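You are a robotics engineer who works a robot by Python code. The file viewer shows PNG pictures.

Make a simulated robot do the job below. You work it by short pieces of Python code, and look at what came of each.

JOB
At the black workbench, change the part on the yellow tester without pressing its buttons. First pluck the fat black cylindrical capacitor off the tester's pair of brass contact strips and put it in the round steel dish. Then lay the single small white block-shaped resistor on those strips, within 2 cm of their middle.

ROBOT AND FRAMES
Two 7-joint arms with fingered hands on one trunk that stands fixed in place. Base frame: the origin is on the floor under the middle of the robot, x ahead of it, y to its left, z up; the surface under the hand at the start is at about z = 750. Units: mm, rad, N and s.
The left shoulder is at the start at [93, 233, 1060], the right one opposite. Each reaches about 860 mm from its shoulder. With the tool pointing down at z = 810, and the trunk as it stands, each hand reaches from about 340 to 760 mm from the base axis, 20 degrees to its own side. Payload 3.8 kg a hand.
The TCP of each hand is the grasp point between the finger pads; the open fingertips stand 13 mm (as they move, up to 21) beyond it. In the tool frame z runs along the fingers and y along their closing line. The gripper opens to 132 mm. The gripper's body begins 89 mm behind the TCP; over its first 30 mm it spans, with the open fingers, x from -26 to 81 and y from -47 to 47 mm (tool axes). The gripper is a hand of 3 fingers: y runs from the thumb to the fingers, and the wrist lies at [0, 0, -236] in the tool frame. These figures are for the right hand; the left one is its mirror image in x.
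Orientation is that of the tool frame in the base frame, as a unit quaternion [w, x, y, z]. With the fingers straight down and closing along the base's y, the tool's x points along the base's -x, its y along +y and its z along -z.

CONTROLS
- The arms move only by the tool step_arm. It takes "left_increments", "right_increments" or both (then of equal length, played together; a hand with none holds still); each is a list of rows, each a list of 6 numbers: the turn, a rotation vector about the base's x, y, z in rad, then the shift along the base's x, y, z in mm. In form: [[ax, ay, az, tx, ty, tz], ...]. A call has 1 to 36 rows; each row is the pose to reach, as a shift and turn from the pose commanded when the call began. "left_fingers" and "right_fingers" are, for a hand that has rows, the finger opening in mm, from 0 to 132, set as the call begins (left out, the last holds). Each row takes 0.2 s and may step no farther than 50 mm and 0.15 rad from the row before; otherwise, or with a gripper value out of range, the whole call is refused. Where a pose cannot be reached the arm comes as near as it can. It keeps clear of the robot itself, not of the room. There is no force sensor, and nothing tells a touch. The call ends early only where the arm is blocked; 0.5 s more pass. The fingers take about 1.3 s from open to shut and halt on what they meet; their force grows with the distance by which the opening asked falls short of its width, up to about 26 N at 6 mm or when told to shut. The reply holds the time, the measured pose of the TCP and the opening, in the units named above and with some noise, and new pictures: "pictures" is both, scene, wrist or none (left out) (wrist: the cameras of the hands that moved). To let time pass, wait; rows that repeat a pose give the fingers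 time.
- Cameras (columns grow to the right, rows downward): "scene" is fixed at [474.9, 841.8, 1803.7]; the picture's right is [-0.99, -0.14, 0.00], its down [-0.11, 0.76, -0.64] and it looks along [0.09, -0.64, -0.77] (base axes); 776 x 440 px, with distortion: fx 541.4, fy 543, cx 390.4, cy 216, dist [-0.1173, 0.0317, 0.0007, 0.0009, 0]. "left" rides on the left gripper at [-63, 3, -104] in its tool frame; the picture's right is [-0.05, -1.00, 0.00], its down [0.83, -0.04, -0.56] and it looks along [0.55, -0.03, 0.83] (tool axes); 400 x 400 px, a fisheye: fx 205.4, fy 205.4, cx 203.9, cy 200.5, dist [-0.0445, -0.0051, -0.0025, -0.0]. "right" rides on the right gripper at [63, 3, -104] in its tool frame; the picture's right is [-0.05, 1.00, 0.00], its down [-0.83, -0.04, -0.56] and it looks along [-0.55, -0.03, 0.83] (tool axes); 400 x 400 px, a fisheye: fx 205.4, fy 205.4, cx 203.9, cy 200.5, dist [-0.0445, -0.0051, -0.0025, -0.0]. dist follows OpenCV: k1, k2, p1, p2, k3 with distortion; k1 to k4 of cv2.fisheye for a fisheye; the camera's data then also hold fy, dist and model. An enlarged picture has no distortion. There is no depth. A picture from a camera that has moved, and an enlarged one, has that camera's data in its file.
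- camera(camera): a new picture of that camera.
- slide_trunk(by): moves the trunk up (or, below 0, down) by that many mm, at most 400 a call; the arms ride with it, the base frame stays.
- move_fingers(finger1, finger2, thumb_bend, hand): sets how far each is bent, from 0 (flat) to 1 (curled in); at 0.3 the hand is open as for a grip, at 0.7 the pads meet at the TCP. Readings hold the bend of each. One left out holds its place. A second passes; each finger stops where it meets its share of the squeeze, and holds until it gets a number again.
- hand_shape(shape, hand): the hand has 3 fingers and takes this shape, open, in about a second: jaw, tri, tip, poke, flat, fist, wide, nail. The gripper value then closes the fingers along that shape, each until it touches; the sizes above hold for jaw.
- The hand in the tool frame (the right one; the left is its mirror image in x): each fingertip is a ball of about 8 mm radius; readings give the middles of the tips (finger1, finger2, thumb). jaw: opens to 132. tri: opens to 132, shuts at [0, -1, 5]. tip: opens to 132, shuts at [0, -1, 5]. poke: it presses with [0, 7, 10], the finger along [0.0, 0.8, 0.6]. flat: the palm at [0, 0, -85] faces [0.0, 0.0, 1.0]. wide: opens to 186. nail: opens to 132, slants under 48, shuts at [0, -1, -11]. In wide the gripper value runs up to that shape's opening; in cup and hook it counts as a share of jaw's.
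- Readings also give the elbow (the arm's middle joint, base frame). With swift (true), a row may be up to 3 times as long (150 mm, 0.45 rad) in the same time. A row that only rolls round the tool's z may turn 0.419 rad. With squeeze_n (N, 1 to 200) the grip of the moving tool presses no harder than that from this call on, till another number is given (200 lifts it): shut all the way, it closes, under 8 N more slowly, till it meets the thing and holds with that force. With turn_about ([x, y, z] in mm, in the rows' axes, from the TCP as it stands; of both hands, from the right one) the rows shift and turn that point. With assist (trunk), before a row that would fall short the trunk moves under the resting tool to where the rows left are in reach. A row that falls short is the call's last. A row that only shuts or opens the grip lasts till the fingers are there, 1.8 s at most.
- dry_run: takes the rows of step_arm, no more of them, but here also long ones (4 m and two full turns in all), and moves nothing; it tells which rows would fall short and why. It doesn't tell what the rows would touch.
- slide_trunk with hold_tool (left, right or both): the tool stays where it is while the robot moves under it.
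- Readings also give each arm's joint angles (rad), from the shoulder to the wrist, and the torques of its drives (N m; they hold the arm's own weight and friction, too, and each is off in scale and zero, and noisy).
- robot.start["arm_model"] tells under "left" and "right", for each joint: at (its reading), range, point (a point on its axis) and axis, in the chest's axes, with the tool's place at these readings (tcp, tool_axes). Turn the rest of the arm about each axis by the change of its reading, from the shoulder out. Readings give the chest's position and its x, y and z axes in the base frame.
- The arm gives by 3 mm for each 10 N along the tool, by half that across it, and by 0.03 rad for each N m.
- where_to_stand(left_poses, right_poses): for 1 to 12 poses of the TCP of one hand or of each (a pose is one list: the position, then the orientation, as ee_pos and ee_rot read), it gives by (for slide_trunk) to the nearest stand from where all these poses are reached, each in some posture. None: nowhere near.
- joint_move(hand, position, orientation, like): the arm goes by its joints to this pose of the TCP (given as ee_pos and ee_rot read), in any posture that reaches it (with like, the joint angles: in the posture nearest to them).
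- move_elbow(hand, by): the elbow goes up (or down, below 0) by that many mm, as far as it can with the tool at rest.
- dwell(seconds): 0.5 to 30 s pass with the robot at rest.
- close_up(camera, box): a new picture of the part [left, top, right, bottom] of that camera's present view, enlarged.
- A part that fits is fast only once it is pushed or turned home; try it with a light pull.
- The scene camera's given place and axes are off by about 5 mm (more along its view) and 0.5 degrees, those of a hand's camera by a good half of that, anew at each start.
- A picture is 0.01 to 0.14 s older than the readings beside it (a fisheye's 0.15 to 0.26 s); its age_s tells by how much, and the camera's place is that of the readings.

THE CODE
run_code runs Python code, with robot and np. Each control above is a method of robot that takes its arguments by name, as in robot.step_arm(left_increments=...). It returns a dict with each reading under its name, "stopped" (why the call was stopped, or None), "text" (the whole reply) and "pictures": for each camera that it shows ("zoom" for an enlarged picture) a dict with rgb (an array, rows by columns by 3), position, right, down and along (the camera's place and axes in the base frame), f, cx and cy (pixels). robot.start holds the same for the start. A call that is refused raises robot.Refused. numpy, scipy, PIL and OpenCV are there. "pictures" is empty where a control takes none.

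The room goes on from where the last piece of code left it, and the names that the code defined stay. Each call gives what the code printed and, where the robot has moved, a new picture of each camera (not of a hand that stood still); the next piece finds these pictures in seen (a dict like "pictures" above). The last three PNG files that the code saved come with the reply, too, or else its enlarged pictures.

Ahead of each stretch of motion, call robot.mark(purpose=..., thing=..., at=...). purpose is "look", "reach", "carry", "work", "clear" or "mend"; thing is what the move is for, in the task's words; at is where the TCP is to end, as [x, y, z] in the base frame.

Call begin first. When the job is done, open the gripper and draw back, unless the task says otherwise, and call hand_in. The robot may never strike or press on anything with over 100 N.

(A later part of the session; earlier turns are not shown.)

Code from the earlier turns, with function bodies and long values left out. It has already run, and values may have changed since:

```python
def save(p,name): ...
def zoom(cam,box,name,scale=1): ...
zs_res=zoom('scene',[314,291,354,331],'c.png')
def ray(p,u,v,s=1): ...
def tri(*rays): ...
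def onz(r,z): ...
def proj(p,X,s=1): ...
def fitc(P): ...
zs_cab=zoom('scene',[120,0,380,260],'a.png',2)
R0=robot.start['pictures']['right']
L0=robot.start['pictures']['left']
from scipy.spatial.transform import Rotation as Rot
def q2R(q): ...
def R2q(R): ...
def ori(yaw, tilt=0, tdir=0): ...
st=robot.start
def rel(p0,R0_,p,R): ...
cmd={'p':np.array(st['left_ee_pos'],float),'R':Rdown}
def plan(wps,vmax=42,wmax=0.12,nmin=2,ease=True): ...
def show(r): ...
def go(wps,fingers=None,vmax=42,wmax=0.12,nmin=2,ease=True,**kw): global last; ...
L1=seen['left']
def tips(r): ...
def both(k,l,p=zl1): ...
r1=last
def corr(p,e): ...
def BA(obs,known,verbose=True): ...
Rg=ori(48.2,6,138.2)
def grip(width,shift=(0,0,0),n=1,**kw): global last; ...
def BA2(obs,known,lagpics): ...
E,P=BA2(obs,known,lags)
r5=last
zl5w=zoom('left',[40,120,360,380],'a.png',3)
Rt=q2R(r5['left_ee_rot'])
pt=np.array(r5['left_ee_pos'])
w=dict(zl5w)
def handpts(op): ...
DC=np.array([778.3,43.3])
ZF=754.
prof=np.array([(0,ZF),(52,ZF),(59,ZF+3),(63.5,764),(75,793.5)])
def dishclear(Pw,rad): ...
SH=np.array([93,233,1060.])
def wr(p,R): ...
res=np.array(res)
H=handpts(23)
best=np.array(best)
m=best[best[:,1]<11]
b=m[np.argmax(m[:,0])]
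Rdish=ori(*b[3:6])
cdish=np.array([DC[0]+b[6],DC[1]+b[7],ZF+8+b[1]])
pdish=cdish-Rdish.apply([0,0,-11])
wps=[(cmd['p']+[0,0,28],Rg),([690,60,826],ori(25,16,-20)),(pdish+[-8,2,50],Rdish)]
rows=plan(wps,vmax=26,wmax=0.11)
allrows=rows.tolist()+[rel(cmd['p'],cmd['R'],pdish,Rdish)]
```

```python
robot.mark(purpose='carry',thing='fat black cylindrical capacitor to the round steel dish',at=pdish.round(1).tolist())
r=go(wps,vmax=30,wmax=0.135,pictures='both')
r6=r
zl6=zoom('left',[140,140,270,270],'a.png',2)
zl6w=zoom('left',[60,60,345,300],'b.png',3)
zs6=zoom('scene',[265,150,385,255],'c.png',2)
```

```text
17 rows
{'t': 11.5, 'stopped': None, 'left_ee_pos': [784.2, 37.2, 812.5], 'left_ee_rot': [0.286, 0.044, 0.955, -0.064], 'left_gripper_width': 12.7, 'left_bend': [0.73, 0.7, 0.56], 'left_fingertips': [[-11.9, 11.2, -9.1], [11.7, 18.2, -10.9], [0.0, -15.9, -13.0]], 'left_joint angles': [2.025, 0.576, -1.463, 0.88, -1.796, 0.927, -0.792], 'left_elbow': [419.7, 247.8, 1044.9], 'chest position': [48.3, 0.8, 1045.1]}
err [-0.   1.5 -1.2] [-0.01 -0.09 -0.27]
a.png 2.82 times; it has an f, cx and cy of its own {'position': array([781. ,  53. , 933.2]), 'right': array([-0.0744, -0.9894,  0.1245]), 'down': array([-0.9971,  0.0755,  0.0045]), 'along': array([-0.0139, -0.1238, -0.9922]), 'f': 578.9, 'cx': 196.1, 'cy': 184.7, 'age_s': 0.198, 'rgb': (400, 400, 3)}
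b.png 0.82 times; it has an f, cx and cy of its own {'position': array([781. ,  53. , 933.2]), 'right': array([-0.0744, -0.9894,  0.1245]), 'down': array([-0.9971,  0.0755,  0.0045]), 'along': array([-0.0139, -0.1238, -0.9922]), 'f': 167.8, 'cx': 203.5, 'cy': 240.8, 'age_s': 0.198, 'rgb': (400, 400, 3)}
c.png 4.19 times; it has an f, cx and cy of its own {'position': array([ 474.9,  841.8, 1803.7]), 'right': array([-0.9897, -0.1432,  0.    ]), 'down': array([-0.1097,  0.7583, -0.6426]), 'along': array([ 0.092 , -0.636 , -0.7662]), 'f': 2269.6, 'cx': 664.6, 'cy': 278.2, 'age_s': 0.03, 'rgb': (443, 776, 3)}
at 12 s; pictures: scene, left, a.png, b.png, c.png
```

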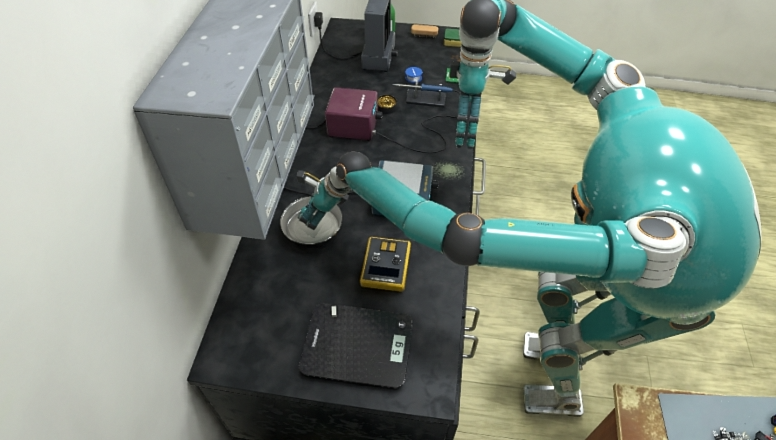

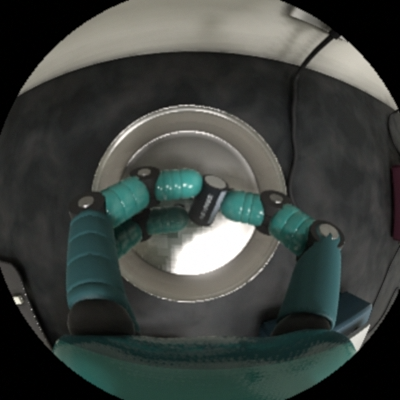

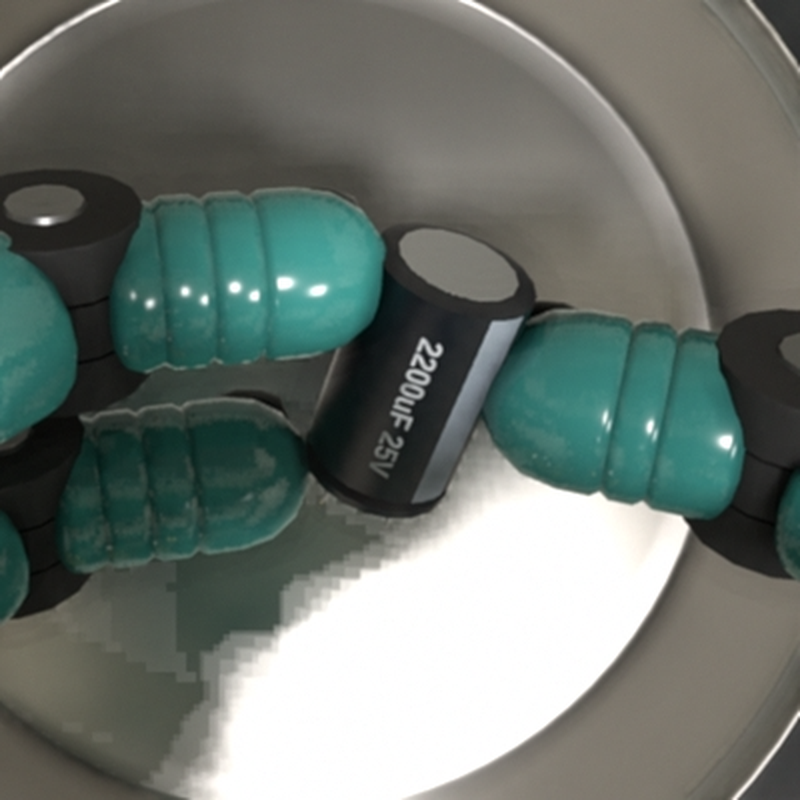

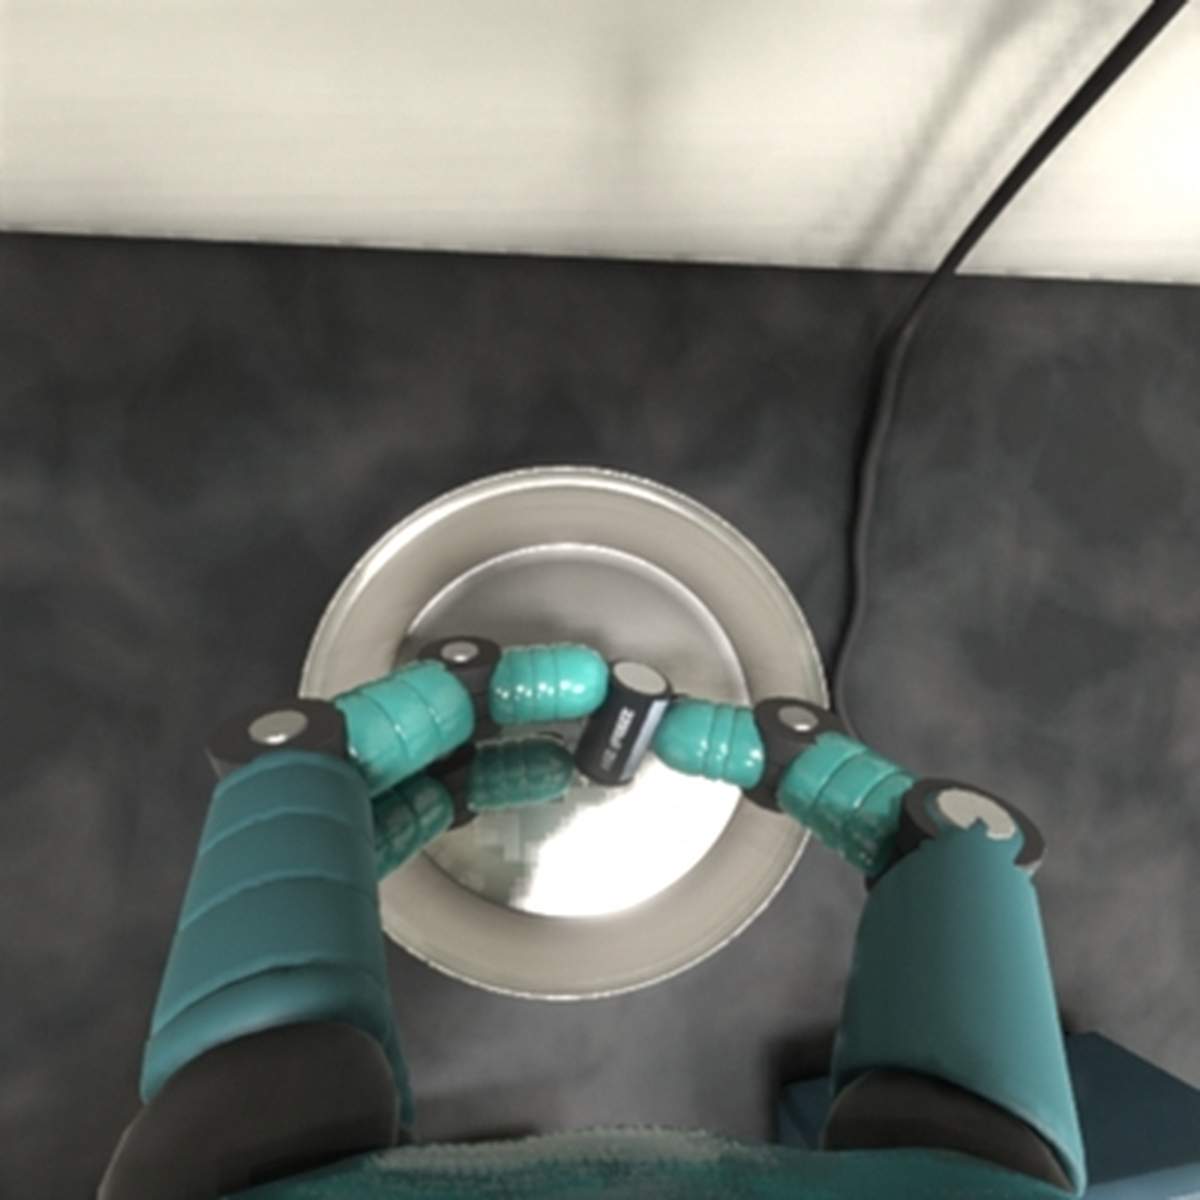

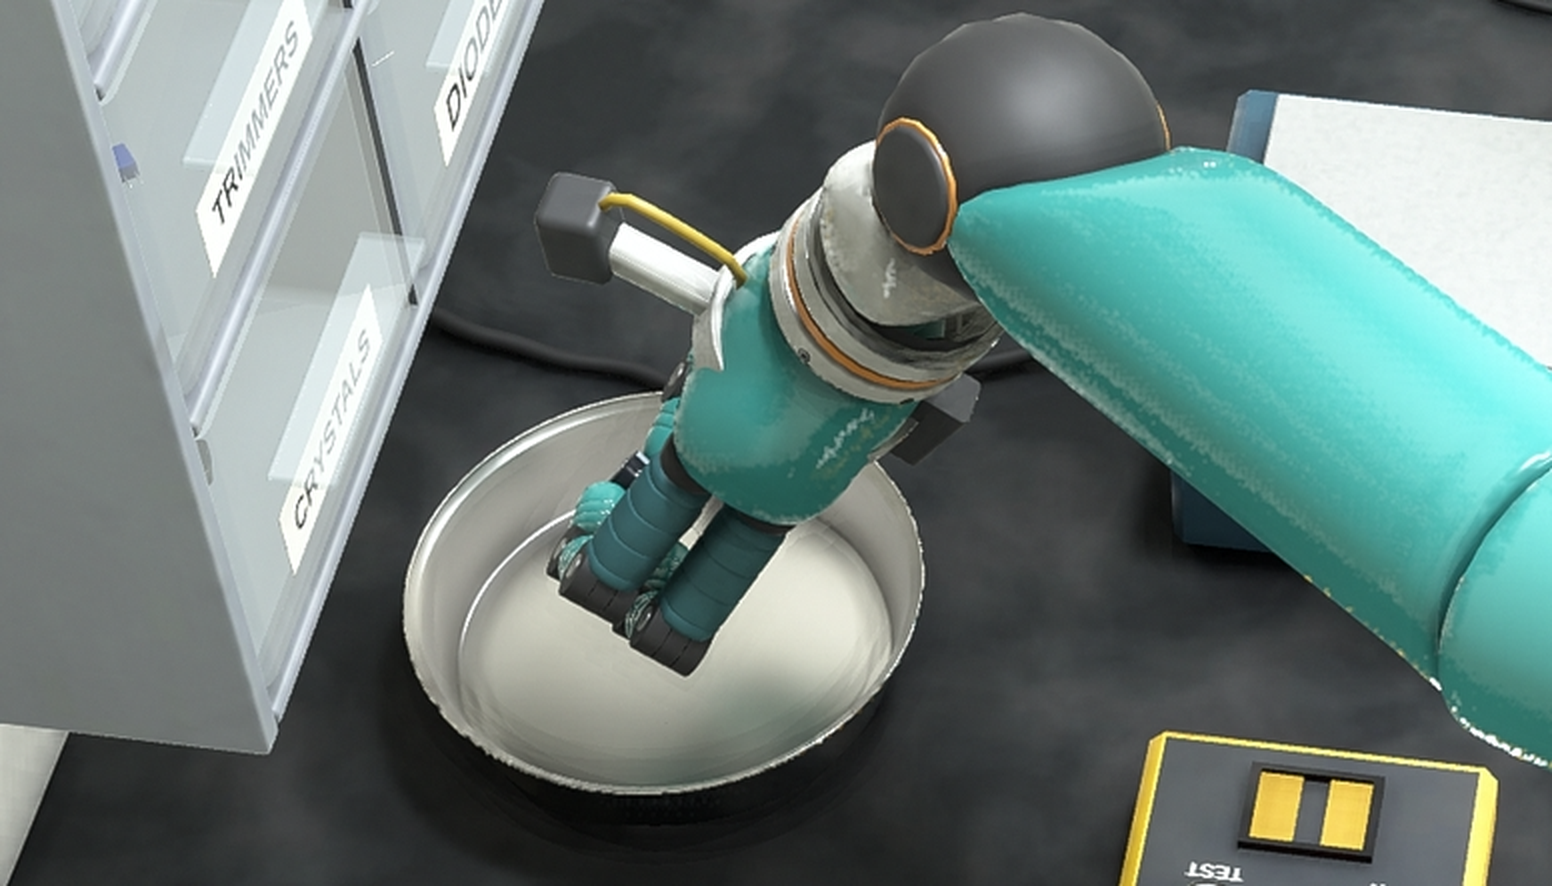

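```python
L6=corr(zl6w,E['L'])
rim=[(565,466),(301,690),(829,700),(570,999),(750,918),(400,936),(380,540),(745,542)]
flo=[(565,545),(746,700),(585,917),(412,622),(430,860),(712,850),(690,592)]
for z in (790,793.5,797): print(z,fitc(np.array([onz(ray(L6,*p,3),z) for p in rim])))
for z in (752,756,760,764): print('floor',z,fitc(np.array([onz(ray(L6,*p,3),z) for p in flo])))
# table height from the wall's foot line seen by two cameras
for z in (746,750,754,758): print(z,onz(ray(L6,600,257,3),z),onz(ray(corr(zs_cab,E['S']),750,850,2),z),onz(ray(corr(R0,E['R']),600,822,3),z))
Rt=q2R(r6['left_ee_rot']);pt=np.array(r6['left_ee_pos'])
l6=corr(zl6,E['L'])
# capacitor ends in the tool frame, from the known diameter
for nm,a,b in (('top',(386,245),(535,296)),('low',(305,452),(445,492))):
    o,d1=ray(l6,*a,2);_,d2=ray(l6,*b,2);ang=np.arccos(d1@d2);D=8/np.sin(ang/2);m=(d1+d2)/np.linalg.norm(d1+d2);print(nm,Rt.inv().apply(o+m*D-pt).round(1))
print(r6['left_joint torques'])
```

```text
790 (array([777.1,  43.3,  75.7]), np.float64(0.9))
793.5 (array([777.2,  43.6,  73.9]), np.float64(0.9))
797 (array([777.3,  43.8,  72.1]), np.float64(0.9))
floor 752 (array([776.5,  43.7,  67.4]), np.float64(1.1))
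floor 756 (array([776.6,  43.9,  65.9]), np.float64(1.1))
floor 760 (array([776.7,  44.1,  64.5]), np.float64(1.0))
floor 764 (array([776.7,  44.3,  63. ]), np.float64(1.0))
746 [953.2  19.8 746. ] [952.5 126.9 746. ] [ 952.8 -104.4  746. ]
750 [949.5  20.5 750. ] [950.7 129.6 750. ] [ 947.2 -104.   750. ]
754 [945.9  21.2 754. ] [948.8 132.3 754. ] [ 941.6 -103.5  754. ]
758 [942.2  21.9 758. ] [947. 135. 758.] [ 936.1 -103.   758. ]
top [-7.3 -6.6 -1.2]
low [16.3  0.9 -5. ]
[18.18, 5.37, 6.44, -0.78, -0.4, -0.32, 0.0]
at 12 s; pictures: none, as the robot has not moved
```

```python
DC=np.array([777.3,43.6]);ZF=763.
prof=np.array([(0,ZF),(63,ZF),(74.7,792.5)])
H=handpts(24);best=[]
for yaw in (-14,-11,-8,-5):
  for tilt in (30,32,34):
    for td in (-15,):
      R=ori(yaw,tilt,td);Hw=R.apply(H[:,:3]-[0,0,-11])
      zc_=ZF+1.5+(H[:,3]-Hw[:,2]).max()
      for dx in range(-8,21,2):
        for dy in range(-12,9,2):
          c_=np.array([DC[0]+dx,DC[1]+dy,zc_]);p=c_-R.apply([0,0,-11]);dist=np.linalg.norm(wr(p,R)-SH)
          if dist>604: continue
          f,wc=dishclear(Hw+c_,H[:,3]);best.append((wc,zc_-ZF-8,dist,yaw,tilt,td,dx,dy))
best=np.array(best)
for drop in (8,9,10,11):
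    m=best[best[:,1]<drop]
    if len(m):print(m[np.argmax(m[:,0])].round(1))
m=best[best[:,1]<9];b=m[np.argmax(m[:,0])]
Rdish=ori(*b[3:6]);cdish=np.array([DC[0]+b[6],DC[1]+b[7],ZF+8+b[1]]);pdish=cdish-Rdish.apply([0,0,-11]);print(cdish,pdish)
print(robot.dry_run(left_increments=[rel(cmd['p'],cmd['R'],pdish,Rdish)])['text'])
```

```text
[  7.8   9.  603.8 -11.   30.  -15.   -2.   -8. ]
[  9.4   9.9 603.9  -8.   32.  -15.    4.  -10. ]
[ 10.3  10.3 603.6  -8.   34.  -15.   10.  -10. ]
[775.3         35.6        779.99183743] [780.61259204  34.17649525 770.46555799]
every row is in reach
left fingertips at the last pose, as now bent (base frame): [[788.0, 45.0, 784.0], [769.0, 56.0, 773.0], [772.0, 21.0, 781.0]]
at 12 s; pictures: scene
```

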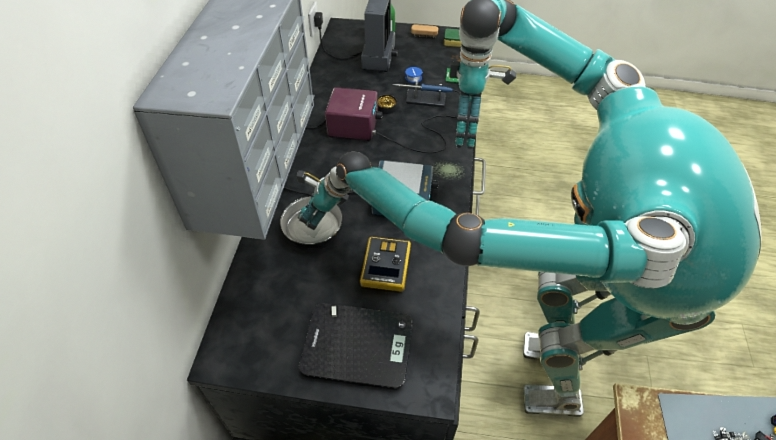

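```python
robot.mark(purpose='carry',thing='fat black cylindrical capacitor into the round steel dish',at=pdish.round(1).tolist())
r=go([(pdish+[0,-0.5,0.6],Rdish)],vmax=9,pictures='both')
for t in tips(r):print(t.round(1))
print(r['left_joint torques'])
zl7=zoom('left',[140,140,270,270],'a.png',2)
zs7=zoom('scene',[275,185,350,255],'c.png',2)
```

```text
7 rows
{'t': 13.3, 'stopped': None, 'left_ee_pos': [780.5, 34.7, 768.9], 'left_ee_rot': [0.254, 0.094, 0.962, -0.042], 'left_gripper_width': 12.7, 'left_bend': [0.73, 0.7, 0.56], 'left_fingertips': [[-11.9, 11.2, -9.1], [11.7, 18.2, -10.9], [0.0, -15.9, -13.0]], 'left_joint angles': [1.981, 0.48, -1.457, 0.723, -1.738, 0.937, -1.0], 'left_elbow': [417.4, 222.1, 1021.9], 'chest position': [48.4, 0.7, 1045.0]}
err [-0.1  1.  -2.2] [ 0.14  0.14 -0.14]
[788.5  44.9 782.3]
[769.   55.8 771.9]
[771.   20.8 780.7]
[18.69, 4.72, 5.93, -0.81, -0.11, -0.1, -0.07]
a.png 2.82 times; it has an f, cx and cy of its own {'position': array([785.1,  41.2, 891.9]), 'right': array([-0.1566, -0.9858,  0.0616]), 'down': array([-0.9845,  0.1608,  0.0697]), 'along': array([-0.0786, -0.0496, -0.9957]), 'f': 578.9, 'cx': 196.1, 'cy': 184.7, 'age_s': 0.212, 'rgb': (400, 400, 3)}
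c.png 6.31 times; it has an f, cx and cy of its own {'position': array([ 474.9,  841.8, 1803.7]), 'right': array([-0.9897, -0.1432,  0.    ]), 'down': array([-0.1097,  0.7583, -0.6426]), 'along': array([ 0.092 , -0.636 , -0.7662]), 'f': 3414.4, 'cx': 881.6, 'cy': 196.0, 'age_s': 0.044, 'rgb': (443, 776, 3)}
at 13 s; pictures: scene, left, a.png, c.png
```

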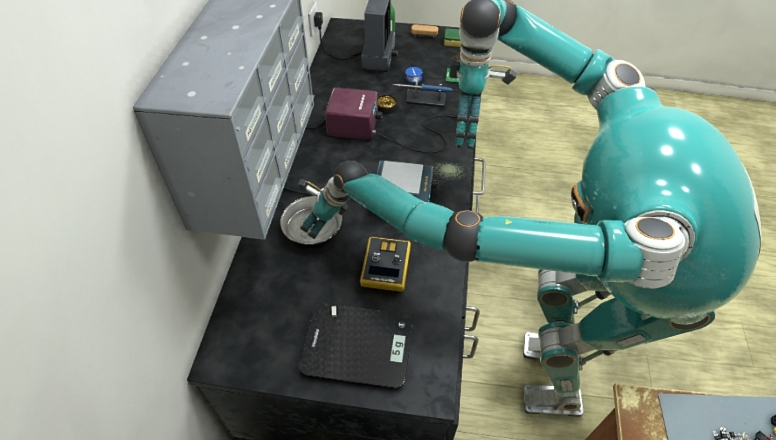

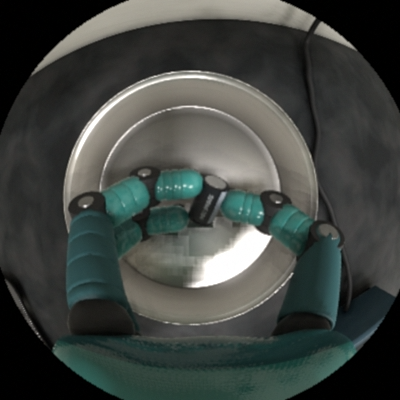

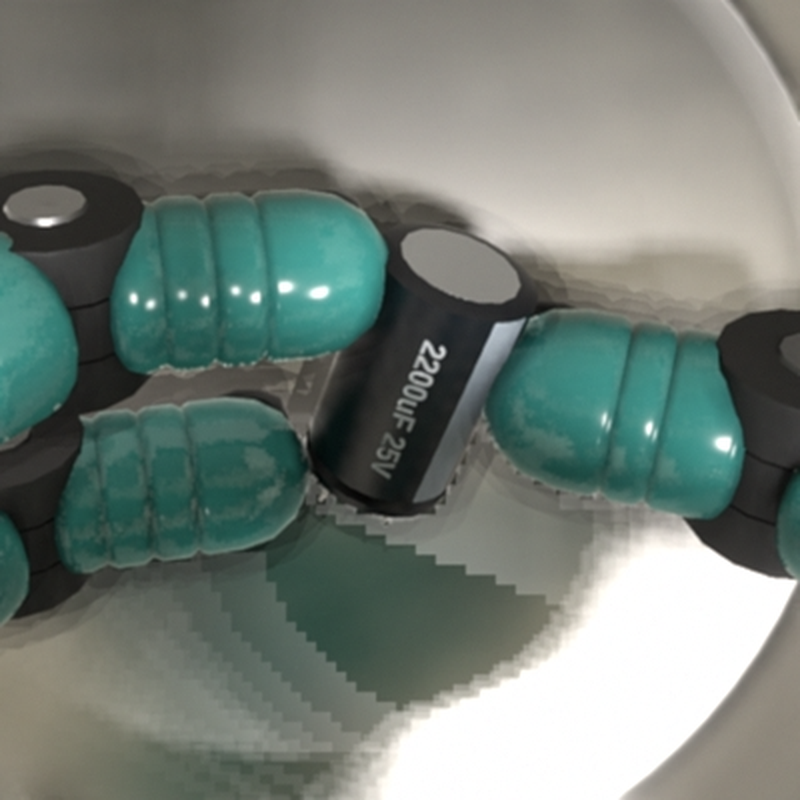

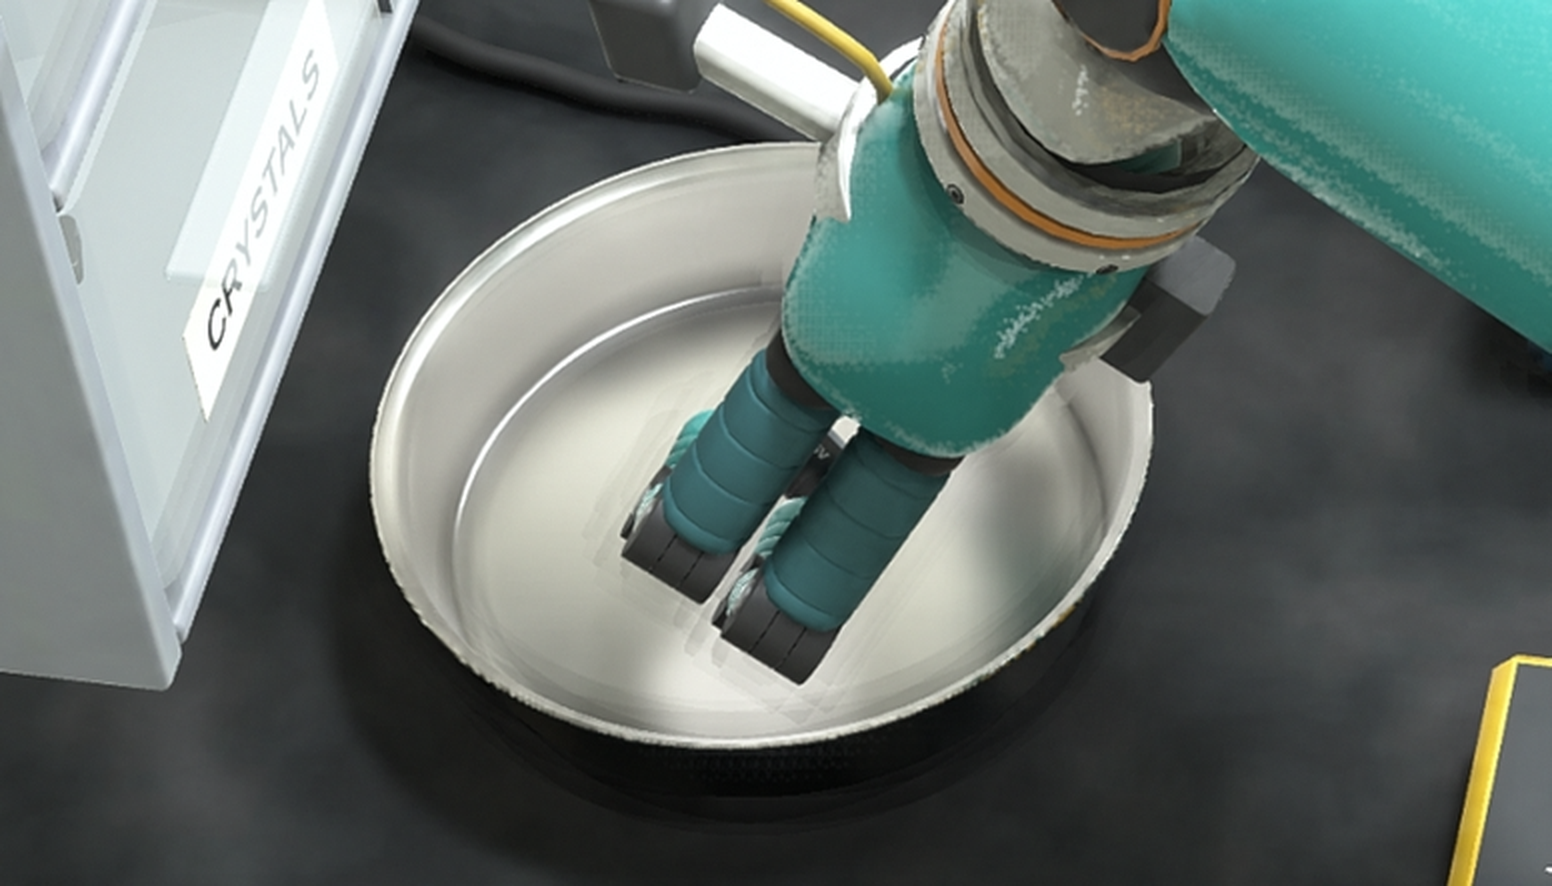

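```python
import time
robot.mark(purpose='clear',thing='fat black cylindrical capacitor',at=pdish.round(1).tolist())
r=grip(24,pictures='none')
time.sleep(0.5)
zl8=zoom('left',[110,110,300,300],'a.png',2)
Sr=corr(zs_res,E['S'])
C4=np.array([onz(ray(Sr,*p),778.3) for p in [(362,170),(409,167),(413,264),(365,267)]]);print(C4,C4.mean(0))
ax=(C4[2]+C4[3]-C4[0]-C4[1])/2;print(np.linalg.norm(ax),np.linalg.norm(C4[0]-C4[1]),np.degrees(np.arctan2(ax[1],ax[0])))
cres=C4.mean(0);yres=np.degrees(np.arctan2(ax[1],ax[0]))-180
Rres=ori(yres)
wps=[(cmd['p']+[-10,3,48],Rdish),([725,130,838],ori(-35,17,-10)),([cres[0],cres[1],815],Rres)]
rows=plan(wps,vmax=40,wmax=0.135)
print(robot.dry_run(left_increments=rows.tolist()+[rel(cmd['p'],cmd['R'],[cres[0],cres[1],766],Rres)])['text'])
for row in rows:
    R=Rot.from_rotvec(row[:3])*cmd['R'];p=cmd['p']+row[3:];W=R.apply(H[:,:3])+p
    print(p.round(0),np.round(dishclear(W,H[:,3]),1),(W[:,2]-H[:,3]).min().round(1),wr(p,R).round(0),W[-1].round(0))
```

```text
{'t': 14.5, 'stopped': None, 'left_ee_pos': [780.4, 34.7, 769.1], 'left_ee_rot': [0.254, 0.094, 0.962, -0.042], 'left_gripper_width': 24.0, 'left_bend': [0.69, 0.68, 0.51], 'left_fingertips': [[-12.2, 20.1, -11.6], [12.6, 20.1, -10.9], [0.5, -20.8, -12.2]], 'left_joint angles': [1.981, 0.482, -1.457, 0.723, -1.74, 0.937, -1.0], 'left_elbow': [418.0, 221.1, 1022.1], 'chest position': [48.3, 0.7, 1045.0]}
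[789.3  53.9 784.6]
[768.5  57.8 771.6]
[769.9  16.  780.1]
a.png 1.73 times; it has an f, cx and cy of its own {'position': array([785. ,  41.2, 892.1]), 'right': array([-0.1568, -0.9858,  0.0613]), 'down': array([-0.9845,  0.161 ,  0.0694]), 'along': array([-0.0783, -0.0495, -0.9957]), 'f': 354.4, 'cx': 196.9, 'cy': 188.3, 'age_s': 0.21, 'rgb': (400, 400, 3)}
[[682.2 265.2 778.3]
 [673.  263.2 778.3]
 [667.8 284.5 778.3]
 [677.  286.5 778.3]] [675.   274.85 778.3 ]
21.92555586524549 9.414881836751901 103.71934526402174
every row is in reach
left fingertips at the last pose, as now bent (base frame): [[697.0, 269.0, 777.0], [692.0, 292.0, 777.0], [655.0, 271.0, 778.0]]
[779.  34. 784.] [14.8 12.9] 777.8 [665.  64. 988.] [783.  40. 905.]
[776.  35. 801.] [32.  21.4] 795.0 [ 662.   65. 1005.] [780.  41. 922.]
[772.  36. 817.] [47.6 33.7] 810.6 [ 658.   67. 1021.] [776.  43. 938.]
[766.  40. 823.] [54.3 36.4] 817.3 [ 654.   70. 1028.] [771.  46. 944.]
[759.  52. 828.] [60.6 37.7] 823.6 [ 652.   80. 1037.] [766.  53. 950.]
[749.  72. 833.] [66.9 38.8] 829.9 [ 652.   95. 1047.] [761.  65. 954.]
[739.  96. 836.] [73.7 44.3] 835.1 [ 654.  114. 1056.] [755.  80. 956.]
[729. 121. 838.] [79.1 47.6] 837.6 [ 656.  134. 1062.] [749.  96. 955.]
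[720. 142. 838.] [86.6 55. ] 837.8 [ 658.  153. 1065.] [742. 111. 953.]
[712. 163. 837.] [97.8 67.6] 837.6 [ 659.  172. 1067.] [735. 126. 951.]
[704. 183. 836.] [111.9  83.8] 836.9 [ 661.  190. 1068.] [728. 140. 947.]
[697. 201. 834.] [127.5 101.4] 835.2 [ 663.  207. 1067.] [721. 154. 943.]
[691. 219. 831.] [139.1 114.5] 832.8 [ 665.  223. 1065.] [714. 168. 939.]
[686. 235. 828.] [149.5 126.4] 829.9 [ 667.  237. 1063.] [708. 180. 934.]
[682. 248. 824.] [158.8 135.9] 826.8 [ 669.  250. 1060.] [703. 191. 930.]
[679. 260. 821.] [165.3 142.2] 823.2 [ 671.  260. 1056.] [698. 201. 925.]
[677. 269. 817.] [170.  144.6] 819.9 [ 673.  269. 1053.] [695. 209. 922.]
[675. 275. 815.] [173.4 146.5] 817.3 [ 675.  275. 1051.] [693. 214. 919.]
at 14 s; pictures: scene, left, a.png
```

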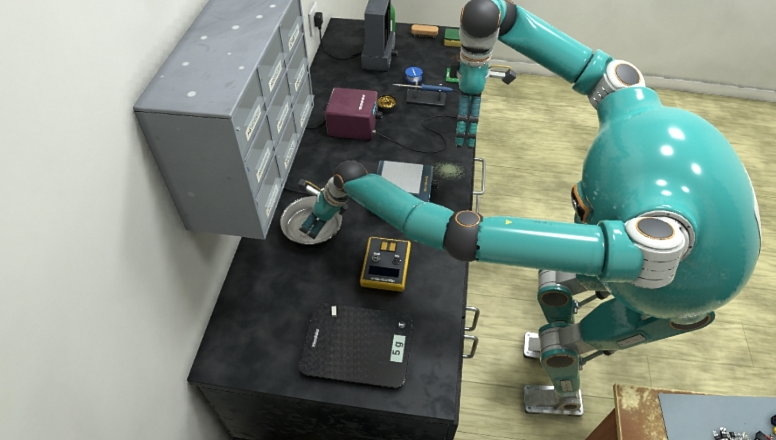

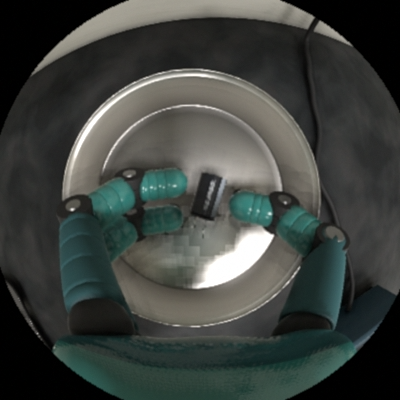

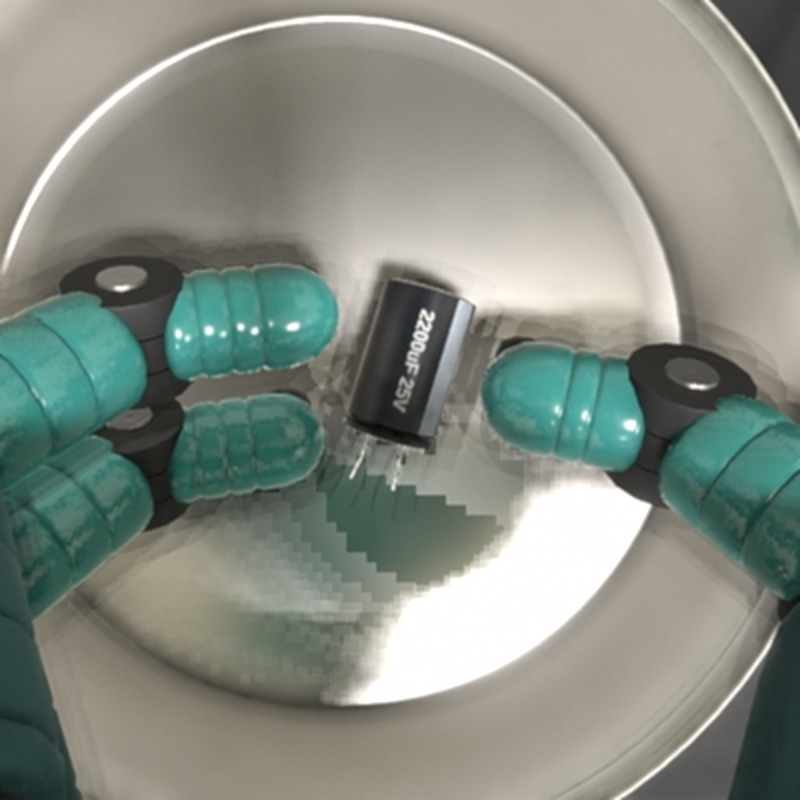

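```python
robot.mark(purpose='reach',thing='small white block-shaped resistor',at=[675,275,767])
wps=[(cmd['p']+[-10,3,44],Rdish),([725,130,829],ori(-35,17,-10)),([cres[0],cres[1],805],Rres)]
r=go(wps,vmax=40,wmax=0.135,pictures='none');r9=r
time.sleep(0.6)
c=robot.camera(camera='left');L9=c['pictures']['left'];print(L9['position'],L9['age_s'])
zl9=zoom('left',[165,125,245,205],'a.png',2)
zl9b=zoom('left',[110,110,300,300],'b.png',2)
zs9=zoom('scene',[270,190,380,330],'c.png',2)
```

```text
18 rows
{'t': 18.4, 'stopped': None, 'left_ee_pos': [675.5, 274.5, 804.3], 'left_ee_rot': [0.001, 0.617, 0.787, -0.001], 'left_gripper_width': 24.2, 'left_bend': [0.68, 0.68, 0.51], 'left_fingertips': [[-12.2, 20.1, -11.6], [12.6, 20.1, -10.9], [0.5, -20.8, -12.2]], 'left_joint angles': [1.965, 0.946, -1.419, 0.916, -1.445, 1.491, -2.501], 'left_elbow': [389.5, 365.3, 1059.9], 'chest position': [48.4, 0.8, 1045.0]}
err [ 0.5 -0.4 -0.7] [-0.16 -0.02  0.09]
[693.6 214.2 909.6] 0.219
a.png 4.66 times; it has an f, cx and cy of its own {'position': array([693.6, 214.2, 909.6]), 'right': array([-0.9576, -0.288 ,  0.0006]), 'down': array([-0.2396,  0.7977,  0.5533]), 'along': array([-0.1599,  0.5297, -0.833 ]), 'f': 958.1, 'cx': 194.4, 'cy': 378.0, 'age_s': 0.219, 'rgb': (400, 400, 3)}
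b.png 1.73 times; it has an f, cx and cy of its own {'position': array([693.6, 214.2, 909.6]), 'right': array([-0.9576, -0.288 ,  0.0006]), 'down': array([-0.2396,  0.7977,  0.5533]), 'along': array([-0.1599,  0.5297, -0.833 ]), 'f': 354.4, 'cx': 196.9, 'cy': 188.3, 'age_s': 0.219, 'rgb': (400, 400, 3)}
c.png 3.14 times; it has an f, cx and cy of its own {'position': array([ 474.9,  841.8, 1803.7]), 'right': array([-0.9897, -0.1432,  0.    ]), 'down': array([-0.1097,  0.7583, -0.6426]), 'along': array([ 0.092 , -0.636 , -0.7662]), 'f': 1699.7, 'cx': 595.4, 'cy': 81.7, 'age_s': 0.052, 'rgb': (443, 776, 3)}
at 18 s; pictures: scene, left, a.png, b.png, c.png
```

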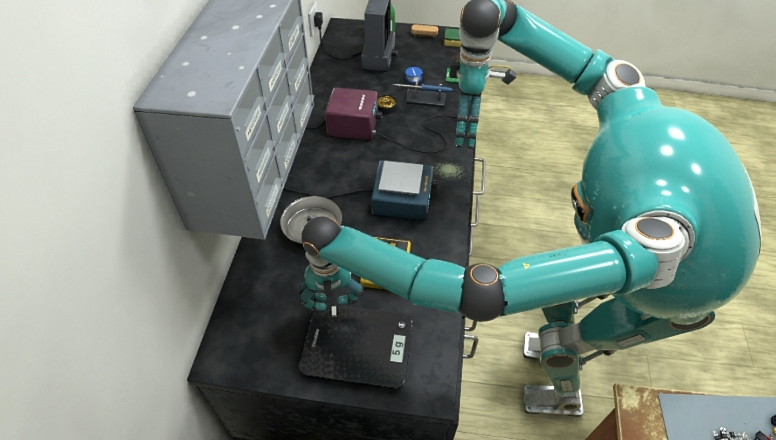

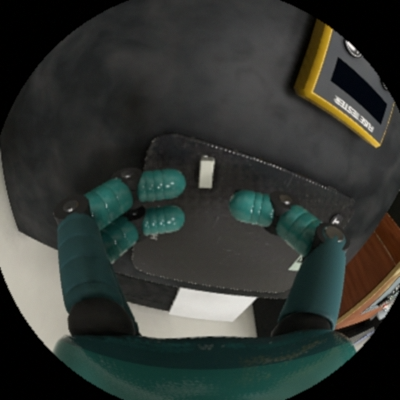

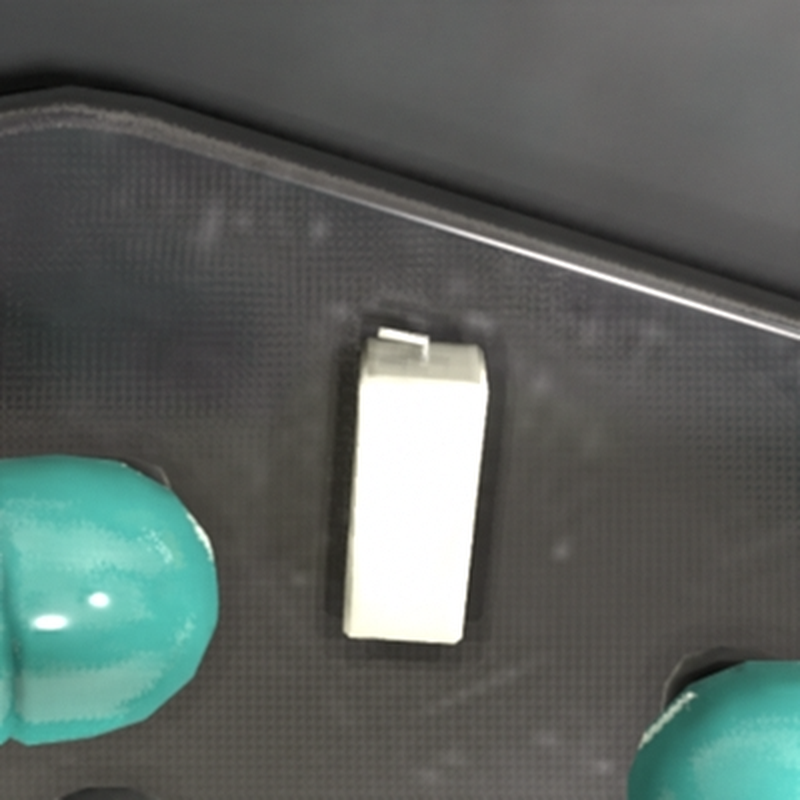

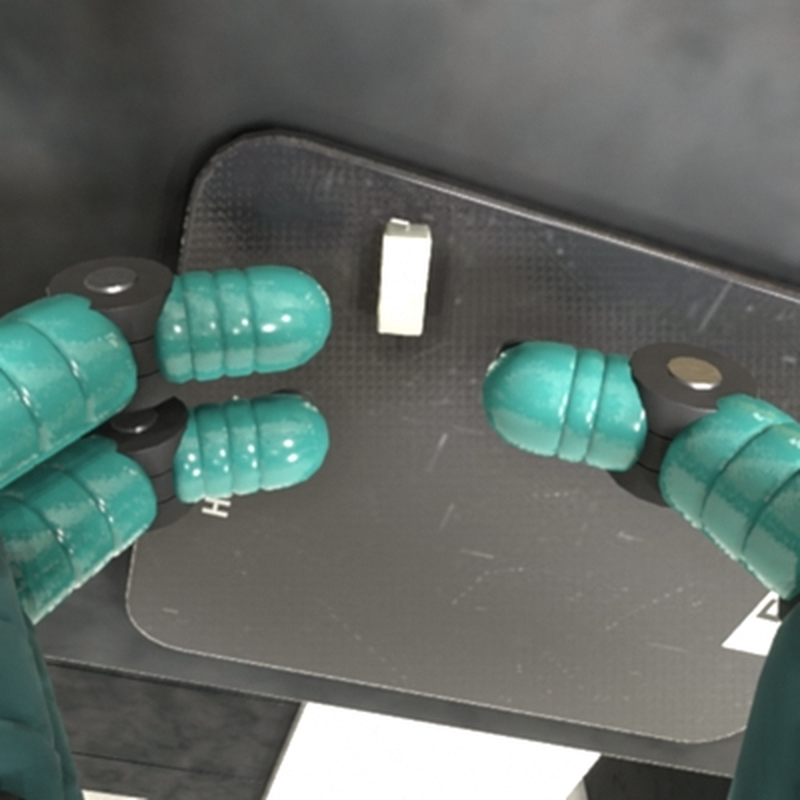

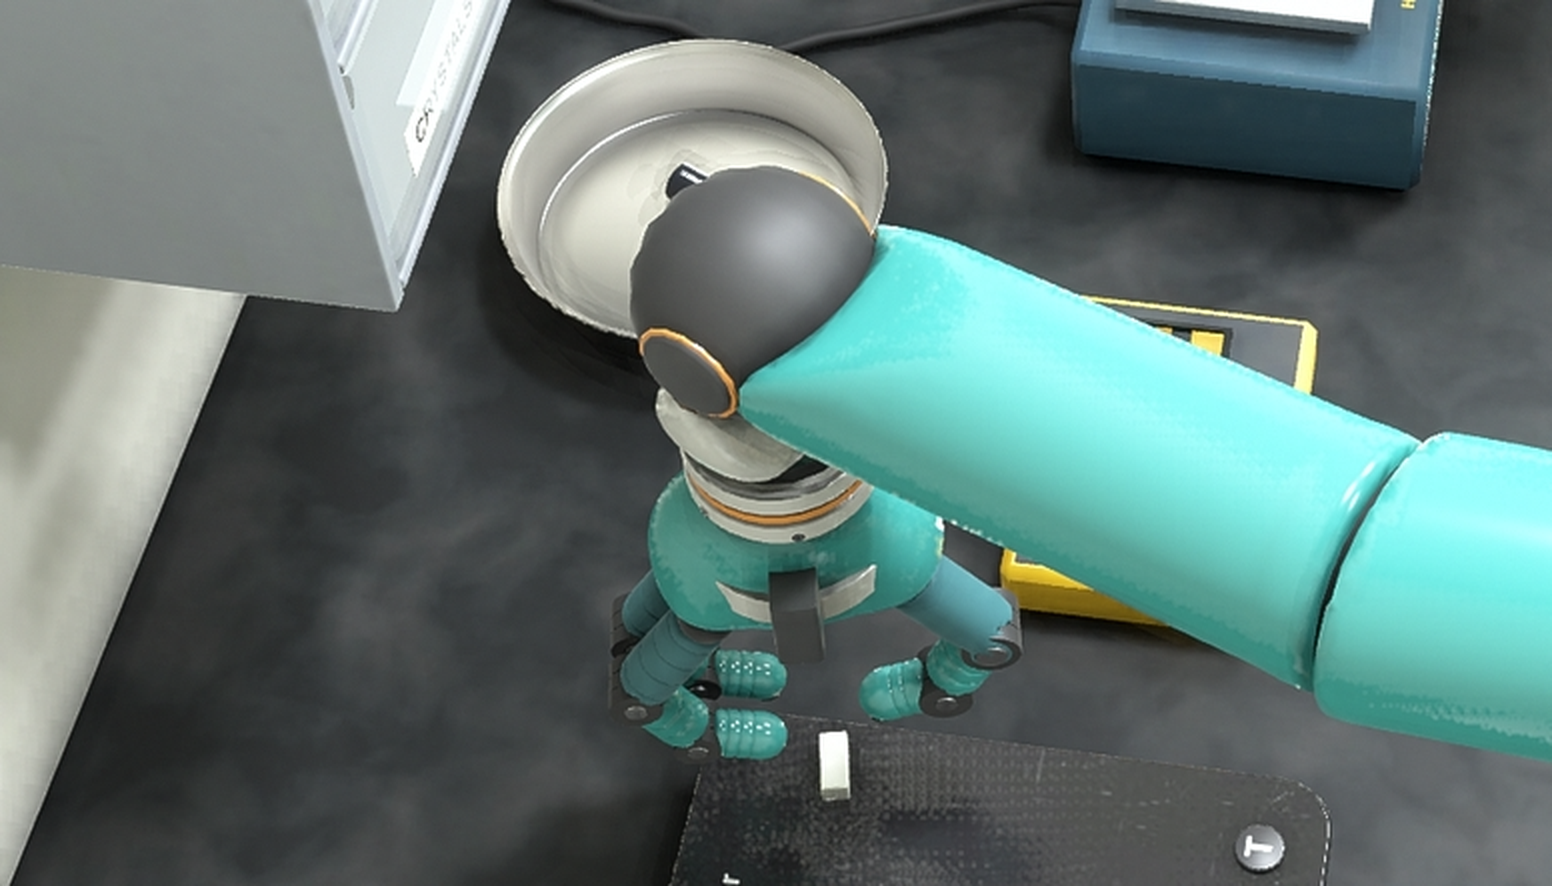

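```python
zs9b=zoom('scene',[310,285,355,325],'c.png',2)
zl9w=zoom('left',[270,10,400,170],'b.png',2)
zl9d=zoom('left',[270,240,330,290],'a.png',2)
# present TCP from the picture's camera pose
Rc=np.array([L9['right'],L9['down'],L9['along']]).T
Rc1=np.array([L1['right'],L1['down'],L1['along']]).T
Rq1=q2R(r1['left_ee_rot'])
off=np.mean([q2R(rr['left_ee_rot']).inv().apply(pp['position']-np.array(rr['left_ee_pos'])) for rr,pp in ((r1,L1),(st,L0))],axis=0);print(off)
R9=Rot.from_matrix(Rc@Rc1.T)*Rq1;p9=L9['position']-R9.apply(off);print(p9)
T9=[p9+R9.apply(t) for t in r9['left_fingertips']]
for t in T9:print(t.round(1),proj(corr(zs9b,E['S']),t,2).round(0),proj(corr(zl9b,E['L']),t,2).round(0))
```

```text
c.png 10.93 times; it has an f, cx and cy of its own {'position': array([ 474.9,  841.8, 1803.7]), 'right': array([-0.9897, -0.1432,  0.    ]), 'down': array([-0.1097,  0.7583, -0.6426]), 'along': array([ 0.092 , -0.636 , -0.7662]), 'f': 5917.8, 'cx': 1024.8, 'cy': -753.7, 'age_s': 0.052, 'rgb': (443, 776, 3)}
b.png 0.98 times; it has an f, cx and cy of its own {'position': array([693.6, 214.2, 909.6]), 'right': array([-0.9576, -0.288 ,  0.0006]), 'down': array([-0.2396,  0.7977,  0.5533]), 'along': array([-0.1599,  0.5297, -0.833 ]), 'f': 201.2, 'cx': -31.6, 'cy': 431.2, 'age_s': 0.219, 'rgb': (400, 400, 3)}
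a.png 4.24 times; it has an f, cx and cy of its own {'position': array([693.6, 214.2, 909.6]), 'right': array([-0.9576, -0.288 ,  0.0006]), 'down': array([-0.2396,  0.7977,  0.5533]), 'along': array([-0.1599,  0.5297, -0.833 ]), 'f': 871.4, 'cx': -296.8, 'cy': -135.9, 'age_s': 0.219, 'rgb': (400, 400, 3)}
[ -63.68487693    4.97312806 -103.59368747]
[673.28510756 274.65334843 805.94265369]
[695.7 267.6 817.5] [581. 269.] [274. 317.]
[689.9 291.7 816.7] [587. 496.] [281. 444.]
[653.  270.2 818.2] [1009.  343.] [533. 400.]
at 18 s; pictures: c.png, b.png, a.png
```

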